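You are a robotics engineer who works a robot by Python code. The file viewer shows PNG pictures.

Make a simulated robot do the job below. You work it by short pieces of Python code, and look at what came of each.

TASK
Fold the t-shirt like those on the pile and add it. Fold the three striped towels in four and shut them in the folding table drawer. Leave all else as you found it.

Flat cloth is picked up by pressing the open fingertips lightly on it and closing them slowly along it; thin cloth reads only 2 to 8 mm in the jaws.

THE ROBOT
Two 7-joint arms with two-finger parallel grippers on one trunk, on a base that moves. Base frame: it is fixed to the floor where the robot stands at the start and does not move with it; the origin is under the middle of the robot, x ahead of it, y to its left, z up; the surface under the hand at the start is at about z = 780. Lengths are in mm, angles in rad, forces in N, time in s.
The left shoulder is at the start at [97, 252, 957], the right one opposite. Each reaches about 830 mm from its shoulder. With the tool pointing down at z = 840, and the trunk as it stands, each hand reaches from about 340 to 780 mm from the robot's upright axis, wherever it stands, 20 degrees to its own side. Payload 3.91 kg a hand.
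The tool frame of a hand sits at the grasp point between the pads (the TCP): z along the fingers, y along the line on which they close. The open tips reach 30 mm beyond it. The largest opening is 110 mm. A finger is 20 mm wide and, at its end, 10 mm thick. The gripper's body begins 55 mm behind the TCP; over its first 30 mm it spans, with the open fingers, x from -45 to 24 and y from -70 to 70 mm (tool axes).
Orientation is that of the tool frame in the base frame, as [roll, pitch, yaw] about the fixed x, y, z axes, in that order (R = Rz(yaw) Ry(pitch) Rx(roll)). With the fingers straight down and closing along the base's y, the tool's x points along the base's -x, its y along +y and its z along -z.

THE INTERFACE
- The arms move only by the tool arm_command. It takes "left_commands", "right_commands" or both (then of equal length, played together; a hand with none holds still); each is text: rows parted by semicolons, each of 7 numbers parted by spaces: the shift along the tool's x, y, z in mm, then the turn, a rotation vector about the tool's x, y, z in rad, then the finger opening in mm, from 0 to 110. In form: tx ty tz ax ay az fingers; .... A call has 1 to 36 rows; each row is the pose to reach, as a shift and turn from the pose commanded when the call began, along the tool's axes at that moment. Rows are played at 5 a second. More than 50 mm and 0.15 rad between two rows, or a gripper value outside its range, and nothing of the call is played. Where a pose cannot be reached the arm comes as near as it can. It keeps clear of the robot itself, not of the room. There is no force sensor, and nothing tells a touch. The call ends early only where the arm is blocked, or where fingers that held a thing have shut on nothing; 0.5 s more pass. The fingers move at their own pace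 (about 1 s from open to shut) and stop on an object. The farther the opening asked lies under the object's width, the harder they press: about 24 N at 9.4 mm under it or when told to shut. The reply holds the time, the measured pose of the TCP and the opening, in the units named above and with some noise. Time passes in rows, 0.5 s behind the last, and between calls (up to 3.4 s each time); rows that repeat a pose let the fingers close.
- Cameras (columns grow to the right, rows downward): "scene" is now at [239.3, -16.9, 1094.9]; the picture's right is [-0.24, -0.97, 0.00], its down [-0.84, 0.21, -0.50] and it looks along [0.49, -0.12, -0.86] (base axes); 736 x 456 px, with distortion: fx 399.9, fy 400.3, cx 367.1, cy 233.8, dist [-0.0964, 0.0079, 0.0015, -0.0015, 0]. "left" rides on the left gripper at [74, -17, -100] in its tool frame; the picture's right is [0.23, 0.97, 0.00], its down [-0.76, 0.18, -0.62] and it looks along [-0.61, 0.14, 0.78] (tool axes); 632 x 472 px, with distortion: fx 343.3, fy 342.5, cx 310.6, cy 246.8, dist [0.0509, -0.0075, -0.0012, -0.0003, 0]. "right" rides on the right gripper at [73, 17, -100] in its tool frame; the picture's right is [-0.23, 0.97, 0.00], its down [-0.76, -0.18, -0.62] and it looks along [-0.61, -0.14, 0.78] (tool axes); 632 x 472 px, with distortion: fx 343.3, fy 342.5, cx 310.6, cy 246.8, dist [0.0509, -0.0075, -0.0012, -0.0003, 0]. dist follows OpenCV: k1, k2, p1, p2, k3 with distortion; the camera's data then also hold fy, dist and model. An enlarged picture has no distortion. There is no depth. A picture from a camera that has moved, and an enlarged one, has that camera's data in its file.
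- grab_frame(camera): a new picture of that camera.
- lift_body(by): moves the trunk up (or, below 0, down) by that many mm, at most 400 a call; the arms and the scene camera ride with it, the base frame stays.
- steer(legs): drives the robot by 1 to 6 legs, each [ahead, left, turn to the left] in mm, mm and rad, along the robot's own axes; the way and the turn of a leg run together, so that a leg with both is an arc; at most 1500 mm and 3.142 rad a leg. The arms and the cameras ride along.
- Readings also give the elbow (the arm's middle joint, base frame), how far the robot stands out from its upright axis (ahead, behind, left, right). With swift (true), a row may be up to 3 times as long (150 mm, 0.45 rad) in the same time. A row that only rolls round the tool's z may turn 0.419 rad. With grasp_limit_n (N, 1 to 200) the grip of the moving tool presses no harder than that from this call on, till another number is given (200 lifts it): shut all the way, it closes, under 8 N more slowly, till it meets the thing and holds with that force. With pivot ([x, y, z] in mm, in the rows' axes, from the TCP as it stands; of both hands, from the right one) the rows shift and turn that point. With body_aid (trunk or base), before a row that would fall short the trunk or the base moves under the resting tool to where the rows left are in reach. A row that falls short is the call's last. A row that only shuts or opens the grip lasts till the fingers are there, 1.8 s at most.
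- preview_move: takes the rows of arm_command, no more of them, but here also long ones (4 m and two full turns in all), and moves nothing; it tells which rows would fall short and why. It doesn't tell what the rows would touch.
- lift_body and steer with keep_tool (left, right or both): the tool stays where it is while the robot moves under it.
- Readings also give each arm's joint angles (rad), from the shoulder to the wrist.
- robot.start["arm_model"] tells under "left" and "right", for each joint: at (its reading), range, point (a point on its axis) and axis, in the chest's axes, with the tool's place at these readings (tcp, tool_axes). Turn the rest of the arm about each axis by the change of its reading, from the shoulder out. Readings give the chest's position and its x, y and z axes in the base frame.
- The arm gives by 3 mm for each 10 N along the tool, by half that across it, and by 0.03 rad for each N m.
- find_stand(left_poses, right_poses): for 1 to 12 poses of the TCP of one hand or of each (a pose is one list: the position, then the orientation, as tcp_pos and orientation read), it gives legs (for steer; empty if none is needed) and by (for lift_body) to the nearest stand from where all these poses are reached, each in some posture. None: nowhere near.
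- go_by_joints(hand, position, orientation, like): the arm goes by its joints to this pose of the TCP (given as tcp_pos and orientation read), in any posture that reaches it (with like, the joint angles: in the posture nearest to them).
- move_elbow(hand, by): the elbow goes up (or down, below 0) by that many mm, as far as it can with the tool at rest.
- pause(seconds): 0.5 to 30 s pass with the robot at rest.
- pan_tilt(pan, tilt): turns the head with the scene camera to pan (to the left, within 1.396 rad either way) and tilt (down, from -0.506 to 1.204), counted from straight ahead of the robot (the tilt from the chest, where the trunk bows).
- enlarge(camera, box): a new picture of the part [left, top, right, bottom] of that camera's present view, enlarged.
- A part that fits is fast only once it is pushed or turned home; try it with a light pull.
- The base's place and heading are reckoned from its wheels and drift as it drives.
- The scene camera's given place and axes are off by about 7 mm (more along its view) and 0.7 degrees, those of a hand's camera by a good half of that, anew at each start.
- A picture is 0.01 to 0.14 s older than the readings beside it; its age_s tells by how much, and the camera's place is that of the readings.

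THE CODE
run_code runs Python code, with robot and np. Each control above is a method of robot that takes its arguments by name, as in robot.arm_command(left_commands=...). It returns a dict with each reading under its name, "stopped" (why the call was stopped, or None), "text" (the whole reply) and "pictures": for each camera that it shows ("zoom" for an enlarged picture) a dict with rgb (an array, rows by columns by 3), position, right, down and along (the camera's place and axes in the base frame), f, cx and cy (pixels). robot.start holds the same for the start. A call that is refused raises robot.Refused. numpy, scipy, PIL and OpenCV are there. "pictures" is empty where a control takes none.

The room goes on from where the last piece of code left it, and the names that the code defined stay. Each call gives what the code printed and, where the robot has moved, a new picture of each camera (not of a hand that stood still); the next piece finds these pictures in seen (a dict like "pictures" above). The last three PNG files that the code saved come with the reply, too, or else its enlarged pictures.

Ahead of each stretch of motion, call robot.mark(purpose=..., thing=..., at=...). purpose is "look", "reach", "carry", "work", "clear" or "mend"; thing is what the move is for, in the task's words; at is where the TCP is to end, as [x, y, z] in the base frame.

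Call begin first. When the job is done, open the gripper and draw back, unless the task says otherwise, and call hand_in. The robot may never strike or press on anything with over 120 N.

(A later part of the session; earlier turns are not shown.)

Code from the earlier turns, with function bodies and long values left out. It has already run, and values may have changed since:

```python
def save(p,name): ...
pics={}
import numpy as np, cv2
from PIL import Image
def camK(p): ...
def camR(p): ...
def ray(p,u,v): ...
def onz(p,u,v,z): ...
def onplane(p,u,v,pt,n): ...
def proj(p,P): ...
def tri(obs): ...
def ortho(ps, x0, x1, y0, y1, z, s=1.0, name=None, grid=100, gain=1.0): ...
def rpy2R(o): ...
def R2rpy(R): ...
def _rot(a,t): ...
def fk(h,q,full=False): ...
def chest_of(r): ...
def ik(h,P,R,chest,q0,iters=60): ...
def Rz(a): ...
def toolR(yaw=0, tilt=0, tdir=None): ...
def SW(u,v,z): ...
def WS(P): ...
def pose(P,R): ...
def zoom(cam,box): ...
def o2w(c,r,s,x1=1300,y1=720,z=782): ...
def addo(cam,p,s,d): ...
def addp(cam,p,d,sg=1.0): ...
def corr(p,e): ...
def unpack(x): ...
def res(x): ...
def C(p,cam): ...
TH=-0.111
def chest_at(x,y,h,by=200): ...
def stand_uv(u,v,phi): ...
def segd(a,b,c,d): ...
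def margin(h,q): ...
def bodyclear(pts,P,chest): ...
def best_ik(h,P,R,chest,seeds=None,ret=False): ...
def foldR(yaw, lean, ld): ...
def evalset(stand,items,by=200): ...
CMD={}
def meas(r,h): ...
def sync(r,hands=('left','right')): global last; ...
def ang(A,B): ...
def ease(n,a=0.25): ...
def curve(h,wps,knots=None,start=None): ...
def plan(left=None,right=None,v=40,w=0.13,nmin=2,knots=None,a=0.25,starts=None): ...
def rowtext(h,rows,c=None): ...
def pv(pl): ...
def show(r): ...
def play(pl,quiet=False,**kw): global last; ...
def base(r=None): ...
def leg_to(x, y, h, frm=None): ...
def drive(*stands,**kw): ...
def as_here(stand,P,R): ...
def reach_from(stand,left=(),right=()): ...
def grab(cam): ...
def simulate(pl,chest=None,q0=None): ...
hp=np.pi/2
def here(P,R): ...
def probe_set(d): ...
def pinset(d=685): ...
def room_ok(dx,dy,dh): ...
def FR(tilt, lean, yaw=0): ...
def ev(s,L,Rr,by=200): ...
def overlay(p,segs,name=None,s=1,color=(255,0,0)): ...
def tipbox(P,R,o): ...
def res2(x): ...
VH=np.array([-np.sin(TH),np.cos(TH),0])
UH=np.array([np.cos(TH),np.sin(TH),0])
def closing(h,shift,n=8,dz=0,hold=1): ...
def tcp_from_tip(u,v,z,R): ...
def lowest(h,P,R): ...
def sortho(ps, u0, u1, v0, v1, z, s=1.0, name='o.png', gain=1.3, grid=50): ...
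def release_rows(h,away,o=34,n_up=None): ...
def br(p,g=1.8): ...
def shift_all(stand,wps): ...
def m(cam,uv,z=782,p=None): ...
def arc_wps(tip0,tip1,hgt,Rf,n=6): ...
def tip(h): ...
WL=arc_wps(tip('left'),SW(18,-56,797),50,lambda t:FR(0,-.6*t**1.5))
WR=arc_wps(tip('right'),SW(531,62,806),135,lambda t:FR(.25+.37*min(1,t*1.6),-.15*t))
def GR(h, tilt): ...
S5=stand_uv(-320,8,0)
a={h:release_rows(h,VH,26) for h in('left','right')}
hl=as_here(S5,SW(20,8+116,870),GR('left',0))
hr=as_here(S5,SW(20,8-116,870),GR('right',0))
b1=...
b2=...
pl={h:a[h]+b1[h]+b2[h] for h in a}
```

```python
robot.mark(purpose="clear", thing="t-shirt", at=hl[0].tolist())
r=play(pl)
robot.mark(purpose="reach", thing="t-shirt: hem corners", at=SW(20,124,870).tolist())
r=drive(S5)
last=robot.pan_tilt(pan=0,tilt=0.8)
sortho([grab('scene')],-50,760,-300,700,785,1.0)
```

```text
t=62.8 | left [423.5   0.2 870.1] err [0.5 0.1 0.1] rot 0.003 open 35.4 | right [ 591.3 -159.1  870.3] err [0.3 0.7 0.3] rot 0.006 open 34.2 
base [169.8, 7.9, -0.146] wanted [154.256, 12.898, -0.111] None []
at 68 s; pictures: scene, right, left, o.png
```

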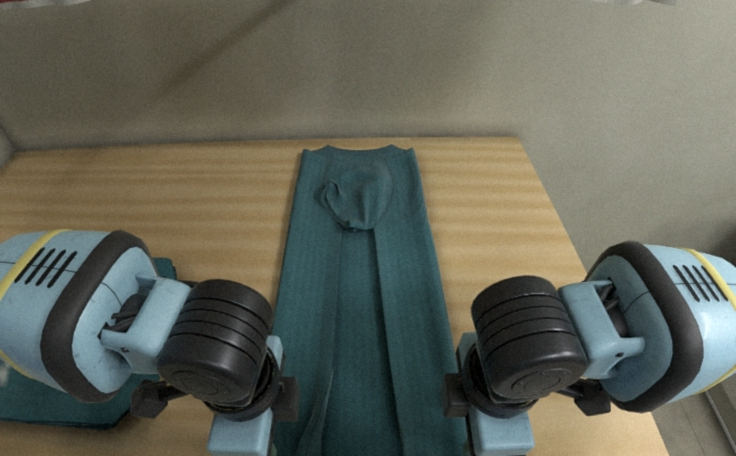

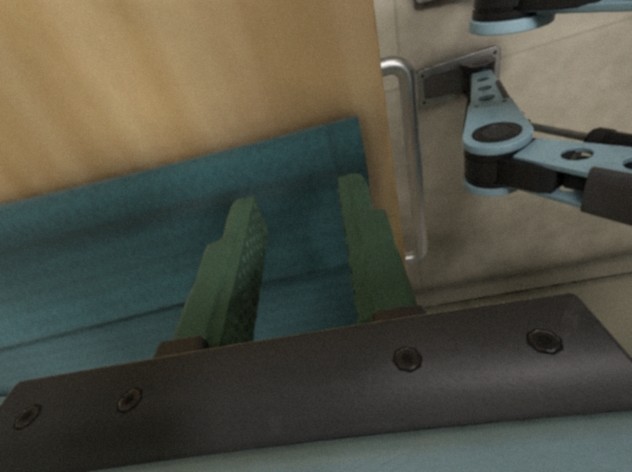

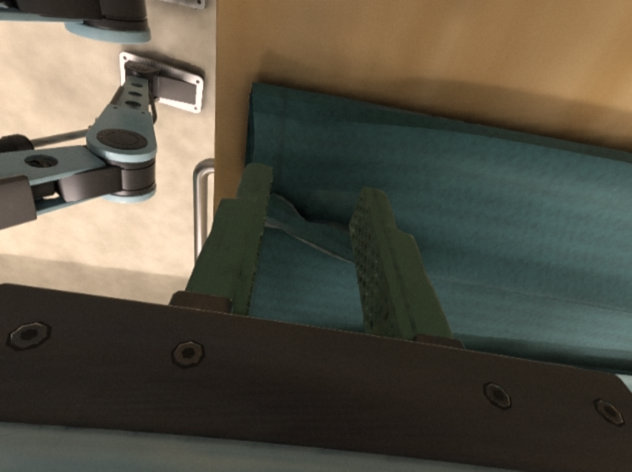

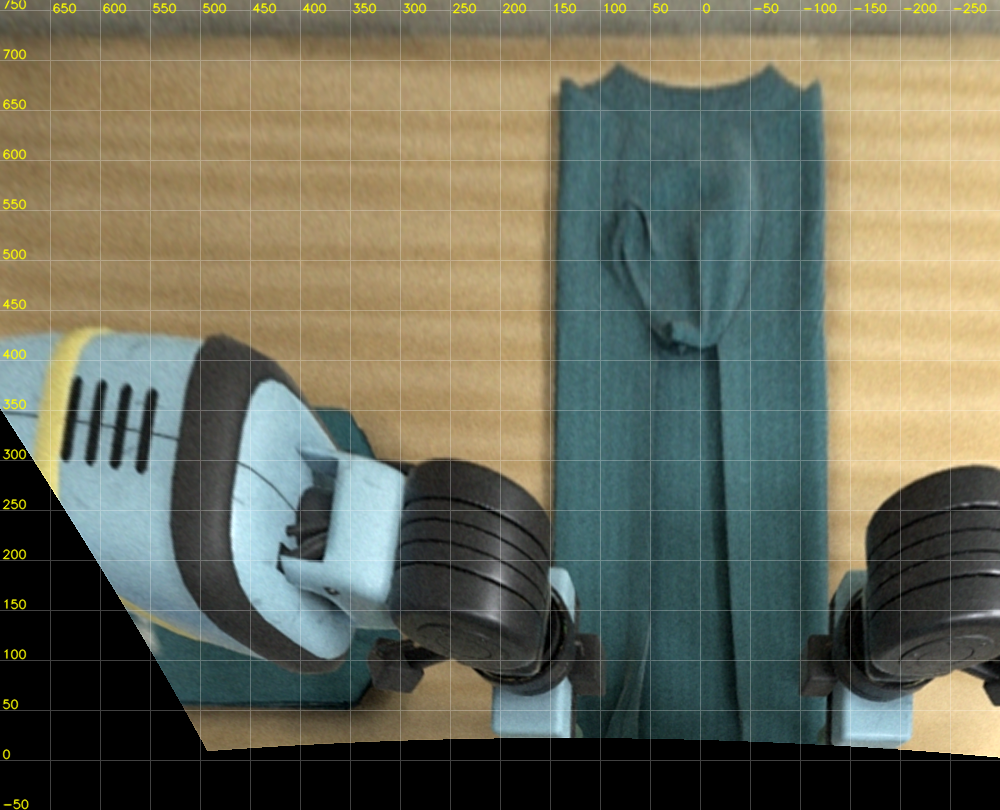

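```python
z=zoom('scene',[280,135,440,250]);Image.fromarray(br(z)).save('z0.png')
print('L',m('left',(252,84),785),m('left',(246,165),785),m('left',(631,155),785),'table',m('left',(216,20),779))
print('R',m('right',(358,116),785),m('right',(368,180),785),m('right',(0,208),785),'table',m('right',(376,20),779))
print([ (h,WS(CMD[h][0])) for h in CMD])
pics['legL']=seen['left'];pics['legR']=seen['right']
```

```text
L [  2.1 138.5] [ 2.9 96.7] [204.9 142.6] table [-16.5 159.4]
R [  -3.8 -129.2] [ -3.3 -91.6] [ 212.9 -129.4] table [ -19.  -166.4]
[('left', array([ 34.3, 114.2])), ('right', array([  28.8, -117.2]))]
at 68 s; pictures: z0.png
```

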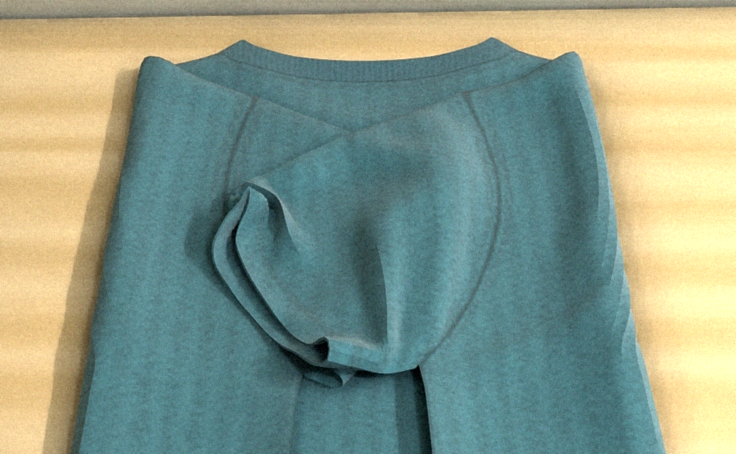

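```python
gL=SW(2.5+7+19,121,812);gR=SW(-3.5+7+19,-112,811.5)
robot.mark(purpose="reach", thing="t-shirt: hem corners", at=gL.tolist())
pl=plan(left=[(gL+[0,0,14],GR('left',0),39),(gL,)],right=[(gR+[0,0,14],GR('right',0),39),(gR,)],v=17,knots=[0,.68,1],a=.35)
print(len(pl['left']),pv(pl))
r=play(pl)
pics['t1']=(grab('left'),grab('right'))
if all(1.5<(meas(r,h)[0]-CMD[h][0])[2]<6 for h in CMD):
    robot.mark(purpose="work", thing="t-shirt: pinch the hem", at=(gL+UH*16).tolist())
    r=play(dict(left=closing('left',UH*16,n=6),right=closing('right',UH*16,n=6)))
```

```text
6 every row is in reach
t=69.4 | left [513.1  86.6 816.7] err [-0.   0.   4.7] rot 0.002 open 38.4 | right [ 481.3 -143.4  814. ] err [-0.1  0.9  2.5] rot 0.003 open 38.1 
t=70.9 | left [528.   84.8 816.4] err [-1.  -0.   4.4] rot 0.007 open 2.6 | right [ 496.  -145.3  813.8] err [-1.3  0.8  2.3] rot 0.006 open 4.8
at 71 s; pictures: scene, right, left
```

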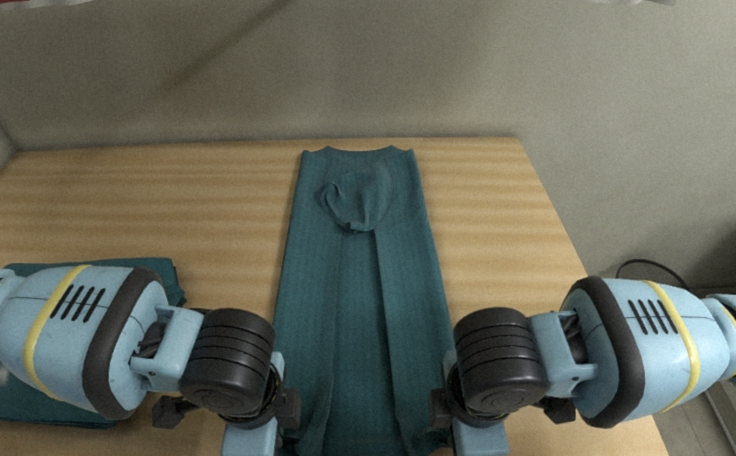

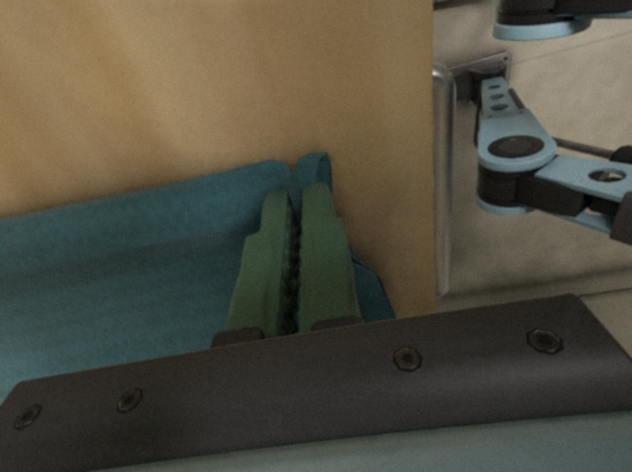

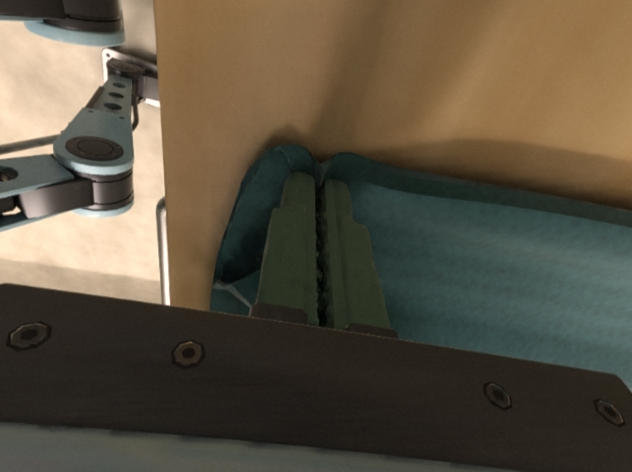

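```python
def tw(u,v,z,R): return (tcp_from_tip(u,v,z,R),R)
W={}
for h,v in(('left',122),('right',-112)):
    W[h]=[tw(62,v,845,GR(h,0)),tw(140,v,935,GR(h,.08)),tw(250,v,975,GR(h,.2))]
pl=plan(**W,v=30,a=.25);print(len(pl['left']),pv(pl))
S6=stand_uv(-102,6,0)
W2={}
for h,v in(('left',122),('right',-112)):
    W2[h]=shift_all(S6,[tw(570,v,925,GR(h,.45)),tw(632,v,855,GR(h,.58)),tw(650,v,812,GR(h,.6))])
p2=plan(**W2,v=45,starts={h:pl[h][-1] for h in pl});print(pv({h:pl[h]+p2[h] for h in pl}))
robot.mark(purpose="work", thing="t-shirt: fold the hem up to the shoulders", at=SW(640,122,835).tolist())
r=play(pl)
```

```text
13 every row is in reach
every row is in reach
t=74.0 | left [ 727.5   64.5 1004.6] err [0.  0.8 0.2] rot 0.003 open 2.4 | right [ 701.9 -168.4 1004.8] err [0.4 0.4 0.4] rot 0.002 open 4.4
at 74 s; pictures: scene, right, left
```

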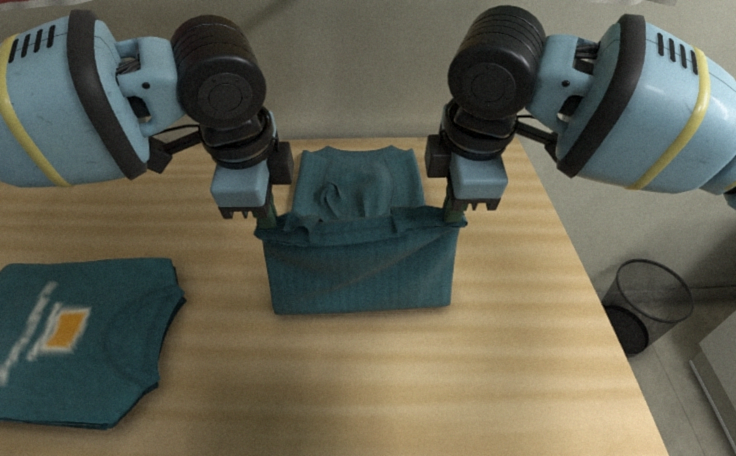

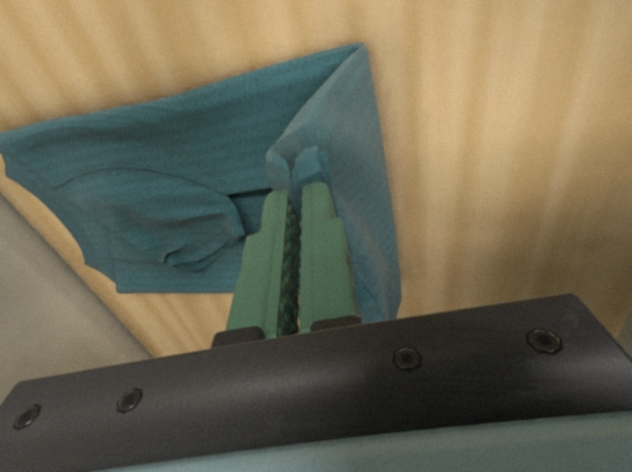

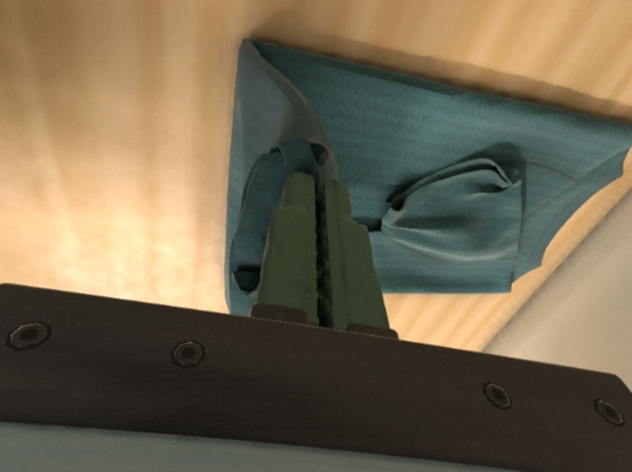

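```python
b=base();t=b[:2]+UH[:2]*200
r=drive((t[0],t[1],b[2]))
print(WS(base()[:2]),[(h,WS(tip(h))) for h in CMD])
W2={}
for h,v in(('left',123),('right',-111)):
    W2[h]=[tw(570,v,925,GR(h,.45)),tw(632,v,855,GR(h,.58)),tw(650,v,812,GR(h,.6))]
pl=plan(**W2,v=28);t=pv(pl);print(len(pl['left']),t)
if 'every' in t: r=play(pl)
sortho([grab('scene')],200,760,-300,400,790,1.3)
```

```text
base [358.6, -11.9, -0.146] wanted [368.669, -14.054, -0.146] None []
[-114.2    6. ] [('left', array([444.9, 122.2])), ('right', array([ 444.9, -112.5]))]
13 every row is in reach
t=89.8 | left [1114.9   20.7  836.3] err [ 0.7 -0.9 -0.5] rot 0.005 open 2.4 | right [1088.5 -211.7  835.8] err [ 0.2 -0.8 -1. ] rot 0.001 open 4.1
at 90 s; pictures: scene, right, left, o.png
```

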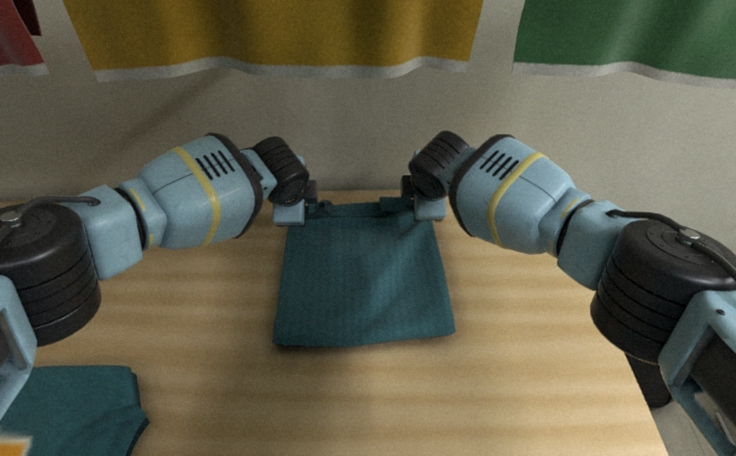

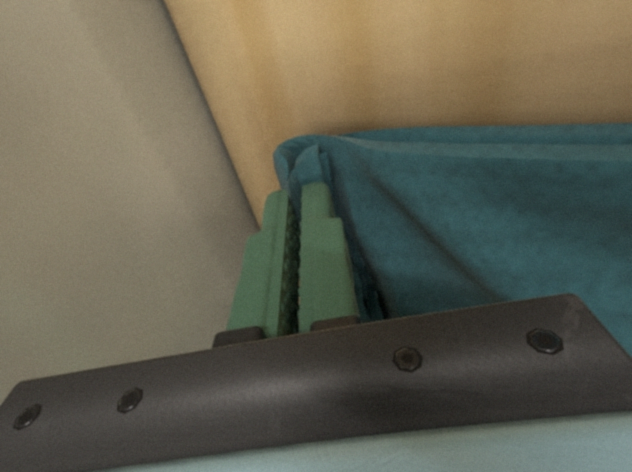

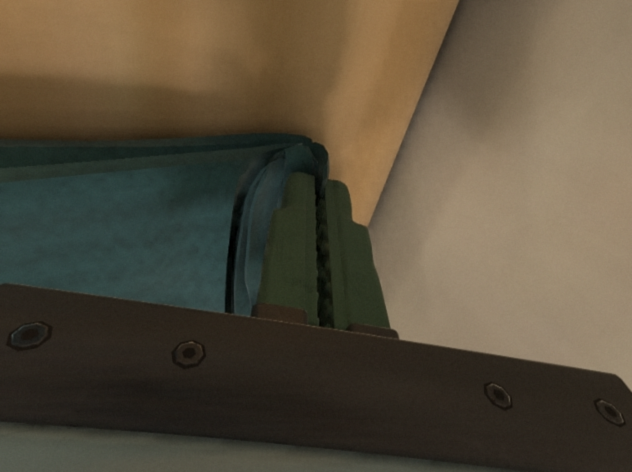

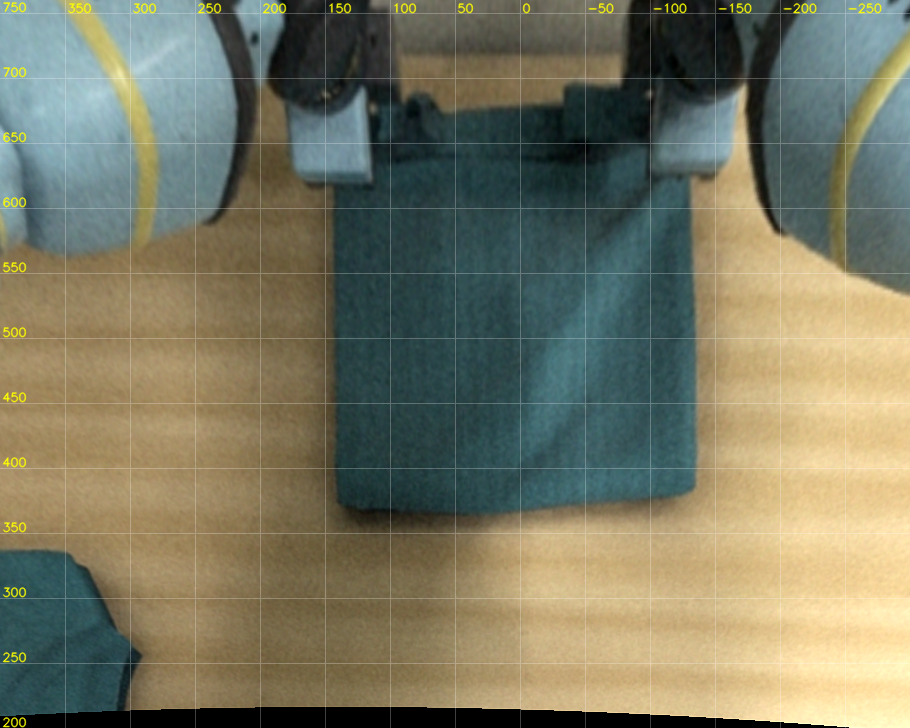

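```python
pics['up0']=seen['scene']
a={h:release_rows(h,VH,28) for h in('left','right')}
W={h:[(a[h][-1][0]-CMD[h][1][:,2]*40+[0,0,8],None,30),(SW(520,v,905),GR(h,.3),38),(SW(u,v,868),GR(h,0),40)] for h,u,v in(('left',392,120),('right',402,-110))}
b=plan(**W,v=36,starts={h:a[h][-1] for h in a},a=.2)
pl={h:a[h]+b[h] for h in a};t=pv(pl);print(len(pl['left']),t)
robot.mark(purpose="clear", thing="t-shirt", at=SW(392,120,868).tolist())
r=play(pl)
pics['pk']=grab('scene');sortho([pics['pk']],200,760,-300,400,790,1.3)
robot.mark(purpose="look", thing="striped towels", at=SW(392,120,868).tolist())
last=robot.pan_tilt(pan=0,tilt=-0.1)
```

```text
12 every row is in reach
t=94.2 | left [874.9  45.3 867.9] err [ 0.6 -0.  -0.1] rot 0.004 open 38.8 | right [ 858.8 -183.9  867.8] err [ 0.1  0.5 -0.2] rot 0.004 open 38.2
at 96 s; pictures: scene, right, left, o.png
```

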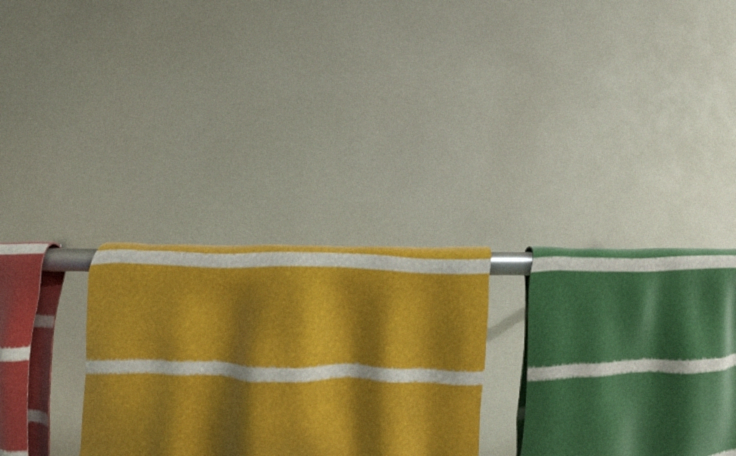

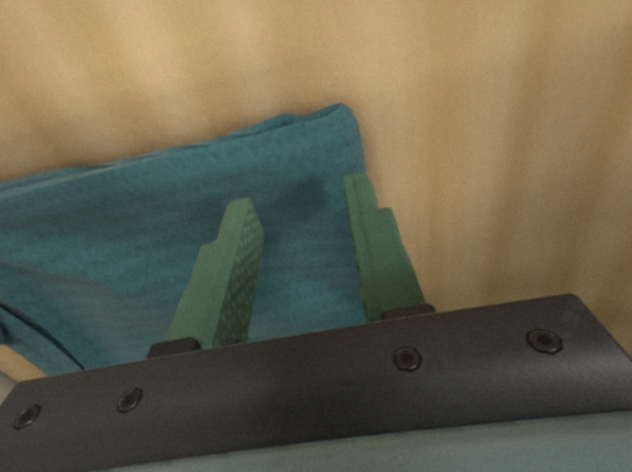

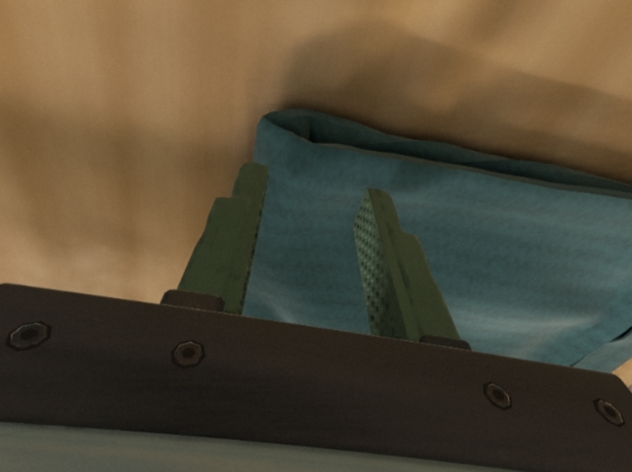

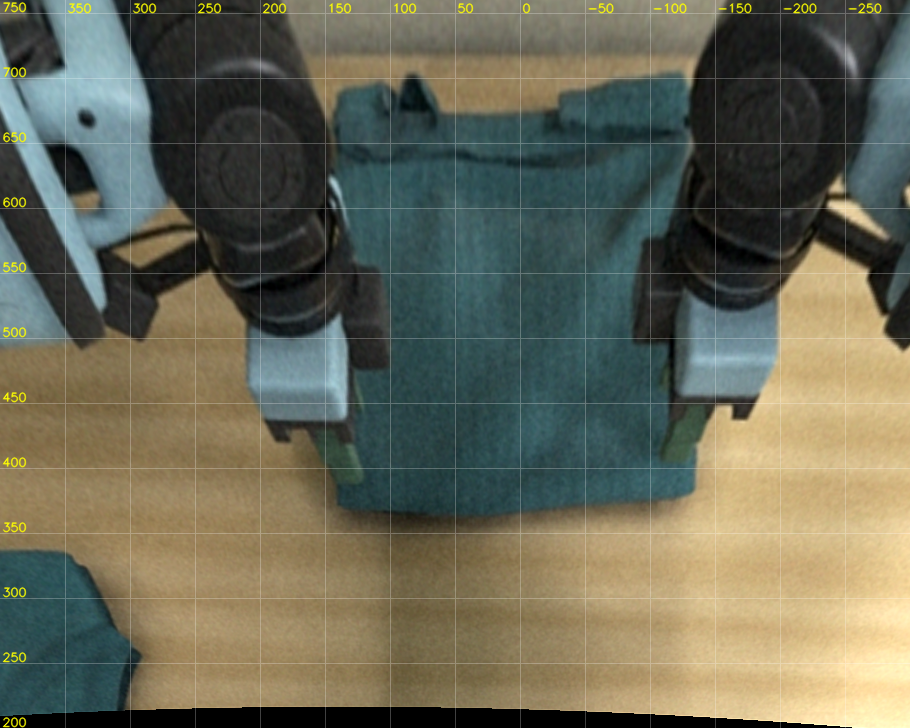

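```python
pics['up1']=seen['scene'];pics['pkL']=seen['left'];pics['pkR']=seen['right']
robot.pan_tilt(pan=-0.6,tilt=0.25);p=robot.grab_frame(camera='scene')['pictures']['scene'];pics['up2']=p;save(p,'z0.png')
last=robot.pan_tilt(pan=0.6,tilt=0.25)
```

```text
at 99 s; pictures: scene, z0.png
```

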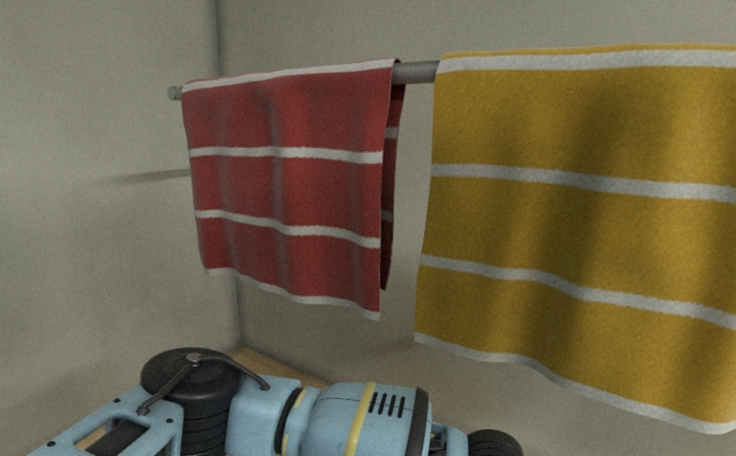

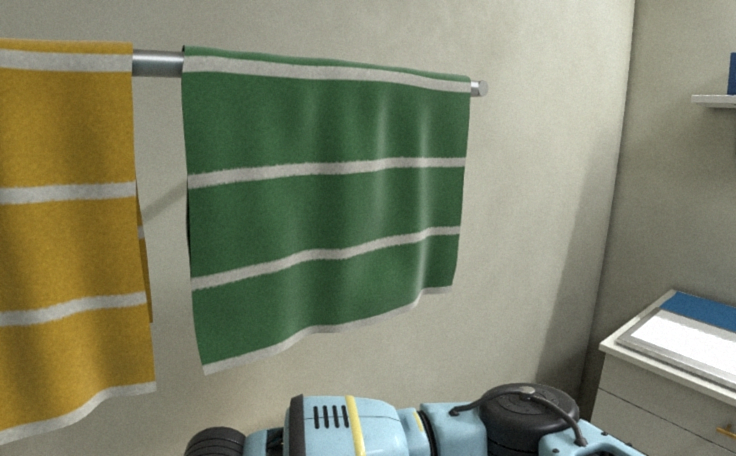

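```python
pics['up3']=seen['scene']
U0,U1,U2,U3=[C(pics['up%d'%i],'scene') for i in range(4)]
def T3(name,o):
    X,e=tri(o);print(name,WS(X),round(X[2]),e);return X
T3('yel BL',[(U0,98,82),(U3,415,340)]);T3('yel BR',[(U0,468,72),(U2,156,391)])
T3('red BR',[(U0,48,74),(U3,379,320)]);T3('grn BL',[(U0,513,73),(U2,204,375)])
T3('rail yelL',[(U1,92,261),(U3,437,72)]);T3('rail yelR',[(U1,490,263),(U2,133,63)])
T3('rail grnL',[(U1,531,263),(U2,183,64)]);T3('rail redR',[(U1,44,260),(U3,391,73)])
T3('yel s2 L',[(U1,86,367),(U3,431,170)]);T3('yel s2 R',[(U1,484,378),(U2,136,189)])
```

```text
yel BL [347.4 188.7] 1209 [0.3, 0.3]
yel BR [342.1 -69.6] 1211 [0.7, 0.7]
red BR [347.9 223.9] 1217 [0.1, 0.1]
grn BL [ 345.7 -102.6] 1209 [0.7, 0.7]
rail yelL [348.5 179.5] 1418 [0.9, 0.9]
rail yelR [352.6 -83.8] 1419 [0.3, 0.3]
rail grnL [ 350.7 -111.6] 1419 [0.1, 0.1]
rail redR [349.9 216.5] 1419 [0.1, 0.1]
yel s2 L [347.2 180.7] 1350 [0.3, 0.3]
yel s2 R [345.5 -76.9] 1346 [0.1, 0.1]
at 99 s; pictures: none, as the robot has not moved
```

```python
pL,pR=pics['pkL'],pics['pkR']
for z in(790,797):
    print(z,'L',m('left',(257,124),z,pL),m('left',(251,200),z,pL),m('left',(244,300),z,pL),'side',m('left',(400,153),z,pL),m('left',(631,196),z,pL))
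    print(z,'R',m('right',(352,112),z,pR),m('right',(361,165),z,pR),m('right',(365,318),z,pR),'side',m('right',(200,139),z,pR),m('right',(0,186),z,pR))
pk=pics['pk']
def s2pix(p,c,r,u1,v1,s,z): return proj(p,SW(u1-(r+.5)/s,v1-(c+.5)/s,z))[0]
T3('Lcorner',[(pk,*s2pix(pk,338,503,760,400,1.3,790)),(C(pL,'left'),258,122)])
T3('Rcorner',[(pk,*s2pix(pk,695,489,760,400,1.3,790)),(C(pR,'right'),346,104)])
def armpoints(h,P,R,pts):
    # centres and radii of a rough arm and hand model
    out=[(pts[1]+(pts[3]-pts[1])*t,65) for t in(0,.33,.66,1)]+[(pts[3]+(pts[5]-pts[3])*t,r) for t,r in((.25,55),(.5,72),(.75,72),(1,58))]
    out+=[(P+R@np.array(x,float),r) for x,r in(([0,0,-140],50),([74,-17 if h=='left' else 17,-100],27),([-10,50,-75],38),([-10,-50,-75],38),([0,0,15],22))]
    return out
def uvz(P): return np.r_[WS(P),P[2]]
def boxd(p,lo,hi): return np.linalg.norm(np.maximum(0,np.maximum(np.array(lo)-p,p-np.array(hi))))
OBS={'towels':([335,-400,1205],[385,510,1432]),'wall':([725,-2000,0],[900,2000,2500]),'case':([-520,410,780],[-20,800,900]),'lid':([-520,690,780],[-20,900,1270])}
def clearance(pl,chest=None,q0=None,obsn=None):
    sim=simulate(pl,chest,q0);out={}
    for h in pl:
        for k,(lo,hi) in OBS.items():
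            if obsn and k not in obsn: continue
            out[h[0]+':'+k]=int(min(boxd(uvz(c),lo,hi)-r for row,s in zip(pl[h],sim[h]) for c,r in armpoints(h,row[0],row[1],s[3])))
        out[h[0]+':ik']=int(max(s[1] for s in sim[h]))
    return out
s6=C(pics['s6'],'scene');s1=C(pics['s1'],'scene');s4=C(pics['s4'],'scene')
T3('case front top corner',[(s6,245,236),(s1,369,272),(C(pics['h0'],'scene'),108,361)])
T3('case back top corner',[(s6,128,160),(s1,277,186)])
print([ (WS(onplane(s4,*uv,SW(0,vv,0),VH)),round(onplane(s4,*uv,SW(0,vv,0),VH)[2])) for vv in(700,760) for uv in((306,81),(490,83),(489,275))])
```

```text
790 L [365.4 127.2] [367.9  83.8] [373.6   0.3] side [439.9 129.4] [574.3 133.3]
790 R [ 373.4 -128. ] [373.  -99.3] [388.2  29. ] side [ 451.5 -132.7] [ 568.4 -131.8]
797 L [365.9 129.7] [368.2  88.1] [373.7   8. ] side [437.3 131.8] [566.3 135.5]
797 R [ 373.7 -130.4] [ 373.3 -102.8] [387.9  20.4] side [ 448.6 -134.8] [ 560.8 -134. ]
Lcorner [365.7 134.8] 805 [1.5, 1.5]
Rcorner [ 377.1 -133.8] 799 [1.7, 1.7]
case front top corner [-115.2  295.8] 961 [6.2, 7.3, 1.7]
case back top corner [-89.6 594.1] 926 [0.5, 0.5]
[(array([-349.6,  700. ]), 1195), (array([-82.1, 700. ]), 1195), (array([-56.5, 700. ]), 889), (array([-354.5,  760. ]), 1198), (array([-60.3, 760. ]), 1198), (array([-32.1, 760. ]), 862)]
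at 99 s; pictures: none, as the robot has not moved
```

```python
def PR(h,psi,lean=0,side=.4):
    # pinch orientation turned by psi about the vertical; lean = tips away from the robot, about the ridge
    R0=toolR(TH+(-hp if h=='left' else hp),side,TH-hp)
    return Rz(psi)@_rot(-VH,lean)@R0
def pair(u,v,z,psi,lean=0,g=88,side=.4):
    d=Rz(psi)@VH;c=SW(u,v,z);out={}
    for h,s in(('left',1),('right',-1)):
        R=PR(h,psi,lean,side);out[h]=(c+s*g*d-R[:,2]*30,R)
    return out
def pairs(lst,**k):
    ps=[pair(*x,**k) for x in lst];return {h:[p[h] for p in ps] for h in('left','right')}
print(PR('left',0,.3)[:,2].round(2).tolist())
b6=base();u6,v6=WS(b6[:2]);ph6=b6[2]-TH
S6b=stand_uv(u6-170,v6,ph6)
S7=stand_uv(-205,115,1.1)
# A: pinch and first lift, here
A=plan(**pairs([(385,1,795,0),(350,1,870,0)]),v=45)
print('A',clearance(A),pv(A))
qA={h:simulate(A)[h][-1][0] for h in A}
# B: lift after stepping back
stB={h:[A[h][-1][0]-UH*170,A[h][-1][1],0] for h in A}
for ub,psi,lean in((140,.47,.45),(160,.47,.6)):
    B=plan(**pairs([(165,1,1020,.1,.2),(ub,1,1185,psi,lean)]),v=45,starts=stB)
    print('B',clearance(B,chest_at(*S6b),qA))
    qB={h:simulate(B,chest_at(*S6b),qA)[h][-1][0] for h in B}
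    def carry(frm,to,P,R):
        T=Rz(to[2]-frm[2]);return T@(P-[frm[0],frm[1],0])+[to[0],to[1],0],T@R
    for f in(.25,.5,.75,1):
        s=np.array(S6b)+(np.array(S7)-S6b)*f
        st7={h:[*carry(S6b,s,*B[h][-1][:2]),0] for h in B}
        print('  turn',f,[uvz(st7[h][0]) for h in B],clearance({h:[st7[h]] for h in B},chest_at(*s),qB))
    Cc=plan(**pairs([(184,290,1178,hp,lean),(182,460,1015,hp,.15),(180,640,832,hp,-.25)]),v=45,starts=st7)
    print('C',clearance(Cc,chest_at(*S7),qB))
    allp={h:A[h][1::2]+[[*as_here(S6b,*r[:2]),r[2]] for r in B[h][::2]]+[[*as_here(S7,*r[:2]),r[2]] for r in Cc[h]] for h in A}
    print(len(allp['left']),pv(allp))
```

```text
[0.23, -0.42, -0.88]
A {'l:towels': 55, 'l:wall': 244, 'l:case': 185, 'l:lid': 271, 'l:ik': 0, 'r:towels': 48, 'r:wall': 235, 'r:case': 515, 'r:lid': 726, 'r:ik': 0} every row is in reach
B {'l:towels': 134, 'l:wall': 460, 'l:case': 146, 'l:lid': 166, 'l:ik': 0, 'r:towels': 112, 'r:wall': 460, 'r:case': 434, 'r:lid': 652, 'r:ik': 0}
  turn 0.25 [array([  67.2,  211.6, 1209.9]), array([ 187.7,   83.3, 1209.9])] {'l:towels': 233, 'l:wall': 623, 'l:case': 212, 'l:lid': 114, 'l:ik': 0, 'r:towels': 111, 'r:wall': 501, 'r:case': 469, 'r:lid': 561, 'r:ik': 0}
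  turn 0.5 [array([  23.8,  324.5, 1209.9]), array([ 175.3,  235. , 1209.9])] {'l:towels': 281, 'l:wall': 671, 'l:case': 206, 'l:lid': 52, 'l:ik': 0, 'r:towels': 42, 'r:wall': 432, 'r:case': 377, 'r:lid': 416, 'r:ik': 0}
  turn 0.75 [array([ -41.1,  416.3, 1209.9]), array([ 129.4,  372.8, 1209.9])] {'l:towels': 347, 'l:wall': 736, 'l:case': 207, 'l:lid': 31, 'l:ik': 0, 'r:towels': 10, 'r:wall': 400, 'r:case': 315, 'r:lid': 276, 'r:ik': 0}
  turn 1 [array([-120.7,  481.8, 1209.9]), array([  55.2,  487.8, 1209.9])] {'l:towels': 428, 'l:wall': 818, 'l:case': 216, 'l:lid': 49, 'l:ik': 0, 'r:towels': 17, 'r:wall': 407, 'r:case': 286, 'r:lid': 153, 'r:ik': 0}
C {'l:towels': 220, 'l:wall': 608, 'l:case': -2, 'l:lid': -45, 'l:ik': 0, 'r:towels': -65, 'r:wall': 283, 'r:case': 167, 'r:lid': 140, 'r:ik': 19}
38 left hand would fall short: row 12, 13, 14, 15, 16, 17, 18, 19, 20, 21, 22, 23, 24 (row 12: the arm would meet the robot's body; short by 13.0 mm and 0.0 rad; another posture of the arm reaches the last pose; with body_aid the robot looks for a place from which the rows are in reach)
right hand would fall short: row 35, 36 (row 35: the arm is stretched; short by 10.0 mm and 0.017 rad; the last pose is in reach with the trunk moved by -50.0 mm; with body_aid the robot looks for a place from which the rows are in reach)
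B {'l:towels': 133, 'l:wall': 459, 'l:case': 144, 'l:lid': 166, 'l:ik': 0, 'r:towels': 110, 'r:wall': 459, 'r:case': 433, 'r:lid': 652, 'r:ik': 0}
  turn 0.25 [array([  83.8,  214.7, 1207.8]), array([ 204.2,   86.4, 1207.8])] {'l:towels': 219, 'l:wall': 609, 'l:case': 212, 'l:lid': 122, 'l:ik': 0, 'r:towels': 99, 'r:wall': 489, 'r:case': 464, 'r:lid': 569, 'r:ik': 0}
  turn 0.5 [array([  38.8,  332.2, 1207.8]), array([ 190.4,  242.7, 1207.8])] {'l:towels': 265, 'l:wall': 655, 'l:case': 206, 'l:lid': 59, 'l:ik': 0, 'r:towels': 35, 'r:wall': 425, 'r:case': 381, 'r:lid': 422, 'r:ik': 0}
  turn 0.75 [array([ -28.8,  427.9, 1207.8]), array([ 141.7,  384.4, 1207.8])] {'l:towels': 334, 'l:wall': 724, 'l:case': 207, 'l:lid': 35, 'l:ik': 0, 'r:towels': 0, 'r:wall': 390, 'r:case': 319, 'r:lid': 280, 'r:ik': 0}
  turn 1 [array([-112.1,  496.4, 1207.8]), array([  63.8,  502.4, 1207.8])] {'l:towels': 419, 'l:wall': 809, 'l:case': 216, 'l:lid': 51, 'l:ik': 0, 'r:towels': 5, 'r:wall': 395, 'r:case': 287, 'r:lid': 152, 'r:ik': 0}
C {'l:towels': 220, 'l:wall': 608, 'l:case': -2, 'l:lid': -45, 'l:ik': 0, 'r:towels': -65, 'r:wall': 282, 'r:case': 167, 'r:lid': 140, 'r:ik': 19}
39 left hand would fall short: row 13, 14, 15, 16, 17, 18, 19, 20, 21, 22, 23, 24 (row 13: the arm would meet the robot's body; short by 23.0 mm and 0.0 rad; another posture of the arm reaches the last pose; with body_aid the robot looks for a place from which the rows are in reach)
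right hand would fall short: row 35, 36 (row 35: the arm is stretched; short by 10.0 mm and 0.017 rad; the last pose is in reach with the trunk moved by -50.0 mm; with body_aid the robot looks for a place from which the rows are in reach)
at 99 s; pictures: scene
```

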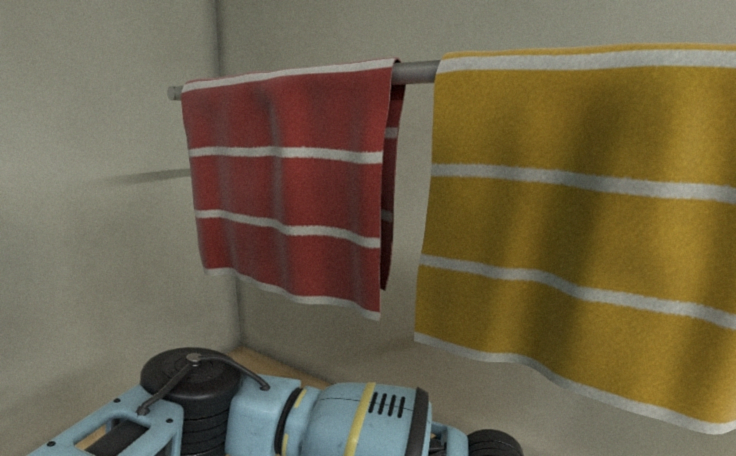

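```python
robot.mark(purpose="look", thing="room beside the pile", at=SW(392,120,868).tolist())
last=robot.pan_tilt(pan=1.39,tilt=0.45)
```

```text
at 100 s; pictures: scene
```

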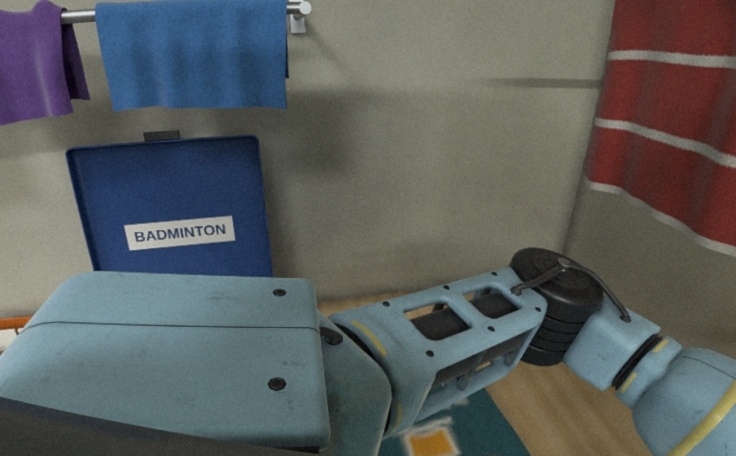

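```python
pics['l2']=seen['scene'];l2=C(seen['scene'],'scene');s5=C(pics['s5'],'scene')
T3('lid TL',[(l2,67,151),(s4,306,82),(s5,306,338)]);T3('lid TR',[(l2,257,136),(s4,489,84),(s5,484,338)])
T3('blue BR',[(l2,286,107),(s5,547,293),(s4,566,29)]);T3('blue BL',[(l2,111,110),(s5,402,286),(s4,407,16)]);T3('rail end',[(l2,305,8),(s5,551,217)])
for z in(860,880,900): print(z,WS(onz(s6,245,236,z)),WS(onz(C(pics['h0'],'scene'),108,361,z)),WS(onz(s4,582,400,z)))
```

```text
lid TL [-362.5  837.9] 1200 [0.7, 1.8, 2.0]
lid TR [-35.1 834.2] 1201 [1.5, 0.2, 1.3]
blue BR [ 17.9 681.6] 1272 [1.4, 2.0, 1.4]
blue BL [-211.3  682.6] 1281 [2.5, 0.8, 1.9]
rail end [ 52.6 708.8] 1401 [0.5, 0.5]
860 [-39.9 423.9] [-71.4 373.8] [-43.9 425.3]
880 [-54.1 397.4] [-80.2 358. ] [-60.9 403.7]
900 [-68.3 370.9] [-89.  342.2] [-77.9 382.2]
at 100 s; pictures: none, as the robot has not moved
```

```python
OBS['lid']=([-520,800,780],[-20,900,1215]);OBS['plain']=([-900,668,1265],[60,760,1430]);OBS['case']=([-400,410,780],[-20,800,870])
def carry(frm,to,P,R):
    T=Rz(to[2]-frm[2]);return T@(P-[frm[0],frm[1],0])+[to[0],to[1],0],T@R
def here_rows(s,rows): return [[*as_here(s,*r[:2]),r[2]] for r in rows]
def lastq(pl,s,q): 
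    sim=simulate(pl,chest_at(*s),q);return {h:sim[h][-1][0] for h in pl}
def mn(d): return {k:v for k,v in d.items() if (k[2:]=='ik' and v>1) or (k[2:]!='ik' and v<90)}
S6b=stand_uv(u6-185,v6,ph6)
for S7a,S7b,lean in ((stand_uv(-295,-50,.8),stand_uv(-195,130,.95),.7),(stand_uv(-280,-40,.9),stand_uv(-195,135,1.0),.6)):
    A=plan(**pairs([(385,1,795,0),(355,1,850,0)]),v=45);qA=lastq(A,b6,None)
    stB={h:[A[h][-1][0]-UH*185,A[h][-1][1],0] for h in A}
    tg=pair(184,235,1190,hp,lean);mid=pair(190,-40,1000,.15,.25)
    B=plan(**{h:[mid[h],carry(S7a,S6b,*tg[h])] for h in A},v=45,starts=stB);qB=lastq(B,S6b,qA)
    print('B',mn(clearance(B,chest_at(*S6b),qA)),[uvz(B[h][-1][0]) for h in B])
    for f in(.33,.66,1):
        s=np.array(S6b)+(np.array(S7a)-S6b)*f
        st7={h:[*carry(S6b,s,*B[h][-1][:2]),0] for h in B}
        print('  turn',f,[uvz(st7[h][0]) for h in B],mn(clearance({h:[st7[h]] for h in B},chest_at(*s),qB)))
    C1=plan(**pairs([(184,295,1165,hp,lean),(183,440,1035,hp,lean*.8)]),v=45,starts=st7);qC=lastq(C1,S7a,qB)
    print('C1',mn(clearance(C1,chest_at(*S7a),qB)))
    sl=[];q=qC
    for f in(.25,.5,.75,1):
        s=np.array(S7a)+(np.array(S7b)-S7a)*f;one={h:[C1[h][-1]] for h in C1}
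        print('  slide',f,mn(clearance(one,chest_at(*s),q)));q=lastq(one,s,q);sl.append(s)
    C2=plan(**pairs([(181,560,920,hp,.2),(180,640,835,hp,-.1)]),v=45,starts={h:C1[h][-1] for h in C1})
    print('C2',mn(clearance(C2,chest_at(*S7b),q)))
    allp={h:A[h][-1:]+here_rows(S6b,B[h][1::2])+here_rows(S7a,C1[h][1::2])+[here_rows(s,C1[h][-1:])[0] for s in sl]+here_rows(S7b,C2[h]) for h in A}
    print(len(allp['left']),len(B['left'])//2,len(C1['left'])//2,pv(allp))
```

```text
B {'r:towels': 30} [array([ 153.7,  -95.8, 1211.1]), array([ 271.8, -226.3, 1211.1])]
  turn 0.33 [array([ 165.6,   12.7, 1211.1]), array([ 314.8,  -80.7, 1211.1])] {'r:towels': -10}
  turn 0.66 [array([ 142.6,  119.3, 1211.1]), array([ 311.6,   70. , 1211.1])] {'r:towels': -6}
  turn 1 [array([  84.3,  217.2, 1211.1]), array([ 260.3,  217.2, 1211.1])] {'r:towels': 15}
C1 {'r:towels': 16}
  slide 0.25 {'r:towels': 28}
  slide 0.5 {'l:plain': 82, 'r:towels': -12}
  slide 0.75 {'l:plain': 52, 'r:towels': -28}
  slide 1 {'l:plain': 25, 'r:towels': -29}
C2 {'l:case': 30, 'l:lid': 71, 'l:plain': 18, 'r:towels': -26, 'r:ik': 10}
23 6 4 right hand would fall short: row 23 (row 23: the arm is stretched; short by 9.0 mm and 0.017 rad; the last pose is in reach with the trunk moved by -50.0 mm; with body_aid the robot looks for a place from which the rows are in reach)
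B {'r:towels': 72} [array([ 126.1, -133.1, 1212.8]), array([ 230.6, -274.7, 1212.8])]
  turn 0.33 [array([ 154.5,  -12.6, 1212.8]), array([ 297.1, -115.8, 1212.8])] {'r:towels': 6}
  turn 0.66 [array([ 140.7,  108.2, 1212.8]), array([ 307.9,   53.2, 1212.8])] {'r:towels': -2}
  turn 1 [array([  84.3,  219.4, 1212.8]), array([ 260.3,  219.4, 1212.8])] {'r:towels': -11}
C1 {'r:towels': -10}
  slide 0.25 {'r:towels': 3}
  slide 0.5 {'l:plain': 85, 'r:towels': -26}
  slide 0.75 {'l:plain': 52, 'r:towels': -32}
  slide 1 {'l:plain': 24, 'r:towels': -32}
C2 {'l:case': 30, 'l:lid': 72, 'l:plain': 20, 'r:towels': -28}
23 6 4 every row is in reach
at 100 s; pictures: scene
```

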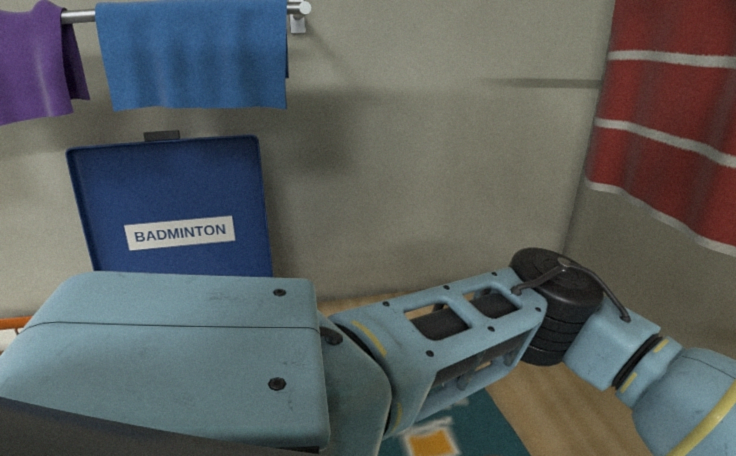

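```python
print(last['left_elbow'],last['right_elbow'],last['left_joint angles'],last['right_joint angles'])
def trial(S7a,S7b,lean,by=200,vm=510,g=85,side=.4,uh=130):
    def lq(pl,s,q):
        sim=simulate(pl,chest_at(*s,by),q);return {h:sim[h][-1][0] for h in pl},sim
    def cl(pl,s,q): return mn(clearance(pl,chest_at(*s,by),q))
    k=dict(g=g,side=side)
    A=plan(**pairs([(385,1,795,0),(355,1,850,0)],**k),v=45);qA,_=lq(A,b6,None)
    stB={h:[A[h][-1][0]-UH*185,A[h][-1][1],0] for h in A}
    tg=pair(uh,270,1190,hp,lean,**k);mid=pair(170,-40,1000,.15,.25,**k)
    B=plan(**{h:[mid[h],carry(S7a,S6b,*tg[h])] for h in A},v=45,starts=stB);qB,_=lq(B,S6b,qA)
    print('B',cl(B,S6b,qA))
    for f in(.33,.66,1):
        s=np.array(S6b)+(np.array(S7a)-S6b)*f
        st7={h:[*carry(S6b,s,*B[h][-1][:2]),0] for h in B}
        print('  turn',f,cl({h:[st7[h]] for h in B},s,qB),end='')
    C1=plan(**pairs([(184,295,1165,hp,lean),(183,vm,1475-vm,hp,lean)],**k),v=45,starts=st7);qC,sim=lq(C1,S7a,qB)
    print('\nC1',cl(C1,S7a,qB),uvz(sim['right'][-1][3][3]))
    sl=[];q=qC
    for f in(.25,.5,.75,1):
        s=np.array(S7a)+(np.array(S7b)-S7a)*f;one={h:[C1[h][-1]] for h in C1}
        print('  slide',f,cl(one,s,q),end='');q,sim=lq(one,s,q);sl.append(s)
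    C2=plan(**pairs([(181,590,890,hp,.3),(180,640,835,hp,0)],**k),v=45,starts={h:C1[h][-1] for h in C1})
    print('\nC2',cl(C2,S7b,q),uvz(sim['right'][-1][3][3]),uvz(sim['left'][-1][3][3]))
    if by==200:
        allp={h:A[h][-1:]+here_rows(S6b,B[h][1::2])+here_rows(S7a,C1[h][1::2])+[here_rows(s,C1[h][-1:])[0] for s in sl]+here_rows(S7b,C2[h]) for h in A}
        print(len(allp['left']),len(B['left'])//2,len(C1['left'])//2,pv(allp))
    print()
trial(stand_uv(-295,0,.8),stand_uv(-210,125,.95),.8)
trial(stand_uv(-320,0,.9),stand_uv(-250,140,1.0),.8)
trial(stand_uv(-310,-10,.85),stand_uv(-230,110,.95),.9,by=100)
```

```text
[770.9, 330.9, 1112.1] [668.9, -425.9, 1080.2] [1.866, 0.543, -1.679, 1.698, 1.426, -1.408, -0.361] [1.752, 0.436, -1.515, 1.583, 1.339, -1.522, -0.457]
B {'r:towels': 80}
  turn 0.33 {'r:towels': 45}  turn 0.66 {'r:towels': 52}  turn 1 {'r:towels': 13}
C1 {'r:towels': 12} [ 199.    56.4 1105.7]
  slide 0.25 {'r:towels': 70}  slide 0.5 {'l:plain': 75, 'r:towels': 50}  slide 0.75 {'l:plain': 55, 'r:towels': 40}  slide 1 {'l:plain': 38, 'r:towels': 40}
C2 {'l:case': 28, 'l:lid': 88, 'l:plain': 32, 'r:towels': 34} [ 350.3  105.7 1099.9] [-181.9  583.6 1204.4]
26 7 6 left hand would fall short: row 7, 8, 9 (row 7: the arm would meet the robot's body; short by 26.0 mm and 0.105 rad; another posture of the arm reaches the last pose; with body_aid the robot looks for a place from which the rows are in reach)

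B {'r:towels': 88}
  turn 0.33 {'r:towels': 37}  turn 0.66 {'r:towels': 42}  turn 1 {'r:towels': 26}
C1 {'r:towels': 14} [ 200.7   56.5 1106.4]
  slide 0.25 {'r:towels': 73}  slide 0.5 {'r:towels': 54}  slide 0.75 {'l:plain': 76, 'r:towels': 41}  slide 1 {'l:plain': 55, 'r:towels': 34}
C2 {'l:case': 28, 'l:plain': 45, 'r:towels': 33} [ 323.4   90.1 1106.4] [-201.8  565.1 1202.7]
25 6 6 left hand would fall short: row 8, 9, 10 (row 8: the arm would meet the robot's body; short by 34.0 mm and 0.035 rad; another posture of the arm reaches the last pose; with body_aid the robot looks for a place from which the rows are in reach)

B {'r:towels': 75}
  turn 0.33 {'r:towels': 35}  turn 0.66 {'r:towels': 43}  turn 1 {'r:towels': 33}
C1 {'r:towels': 14} [ 221.8   46.9 1057.7]
  slide 0.25 {}  slide 0.5 {'r:towels': 89}  slide 0.75 {'l:plain': 88, 'r:towels': 83}  slide 1 {'l:plain': 70, 'r:towels': 76}
C2 {'l:case': 28, 'l:lid': 87, 'l:plain': 62, 'r:towels': 68} [ 348.    93.  1056.9] [-195.8  559.  1185. ]
at 100 s; pictures: scene
```

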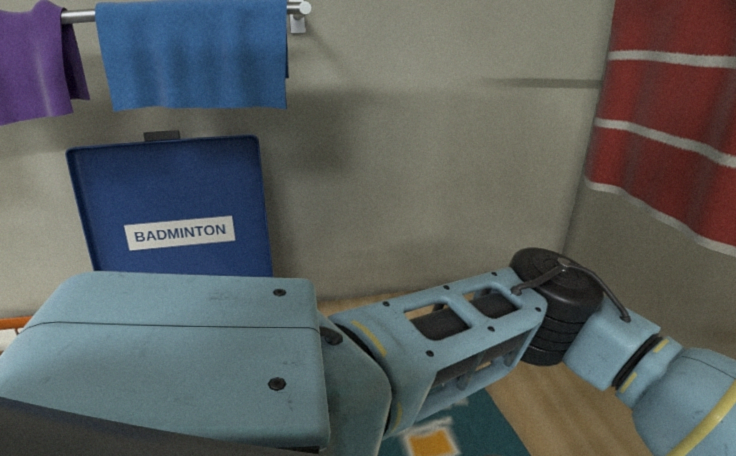

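```python
RLp,RRp=PR('left',0),PR('right',0)
gL=tcp_from_tip(378,84,791.5,RLp);gR=tcp_from_tip(394,-86,789.5,RRp)
robot.mark(purpose="reach", thing="t-shirt: fold edge", at=gL.tolist())
pl=plan(left=[(gL+[0,0,24],RLp,42),(gL,)],right=[(gR+[0,0,24],RRp,42),(gR,)],v=17,w=.1,knots=[0,.62,1],a=.35)
print(len(pl['left']),pv(pl),mn(clearance(pl)))
r=play(pl)
last=robot.pan_tilt(pan=0,tilt=0.75)
```

```text
11 every row is in reach {'l:towels': 50, 'r:towels': 64}
t=102.9 | left [858.3  22.4 822.3] err [ 0.6 -0.3  3.2] rot 0.004 open 41.5 | right [ 854.9 -148.   818.1] err [0.2 0.  1. ] rot 0.005 open 41.3
at 105 s; pictures: scene, right, left
```

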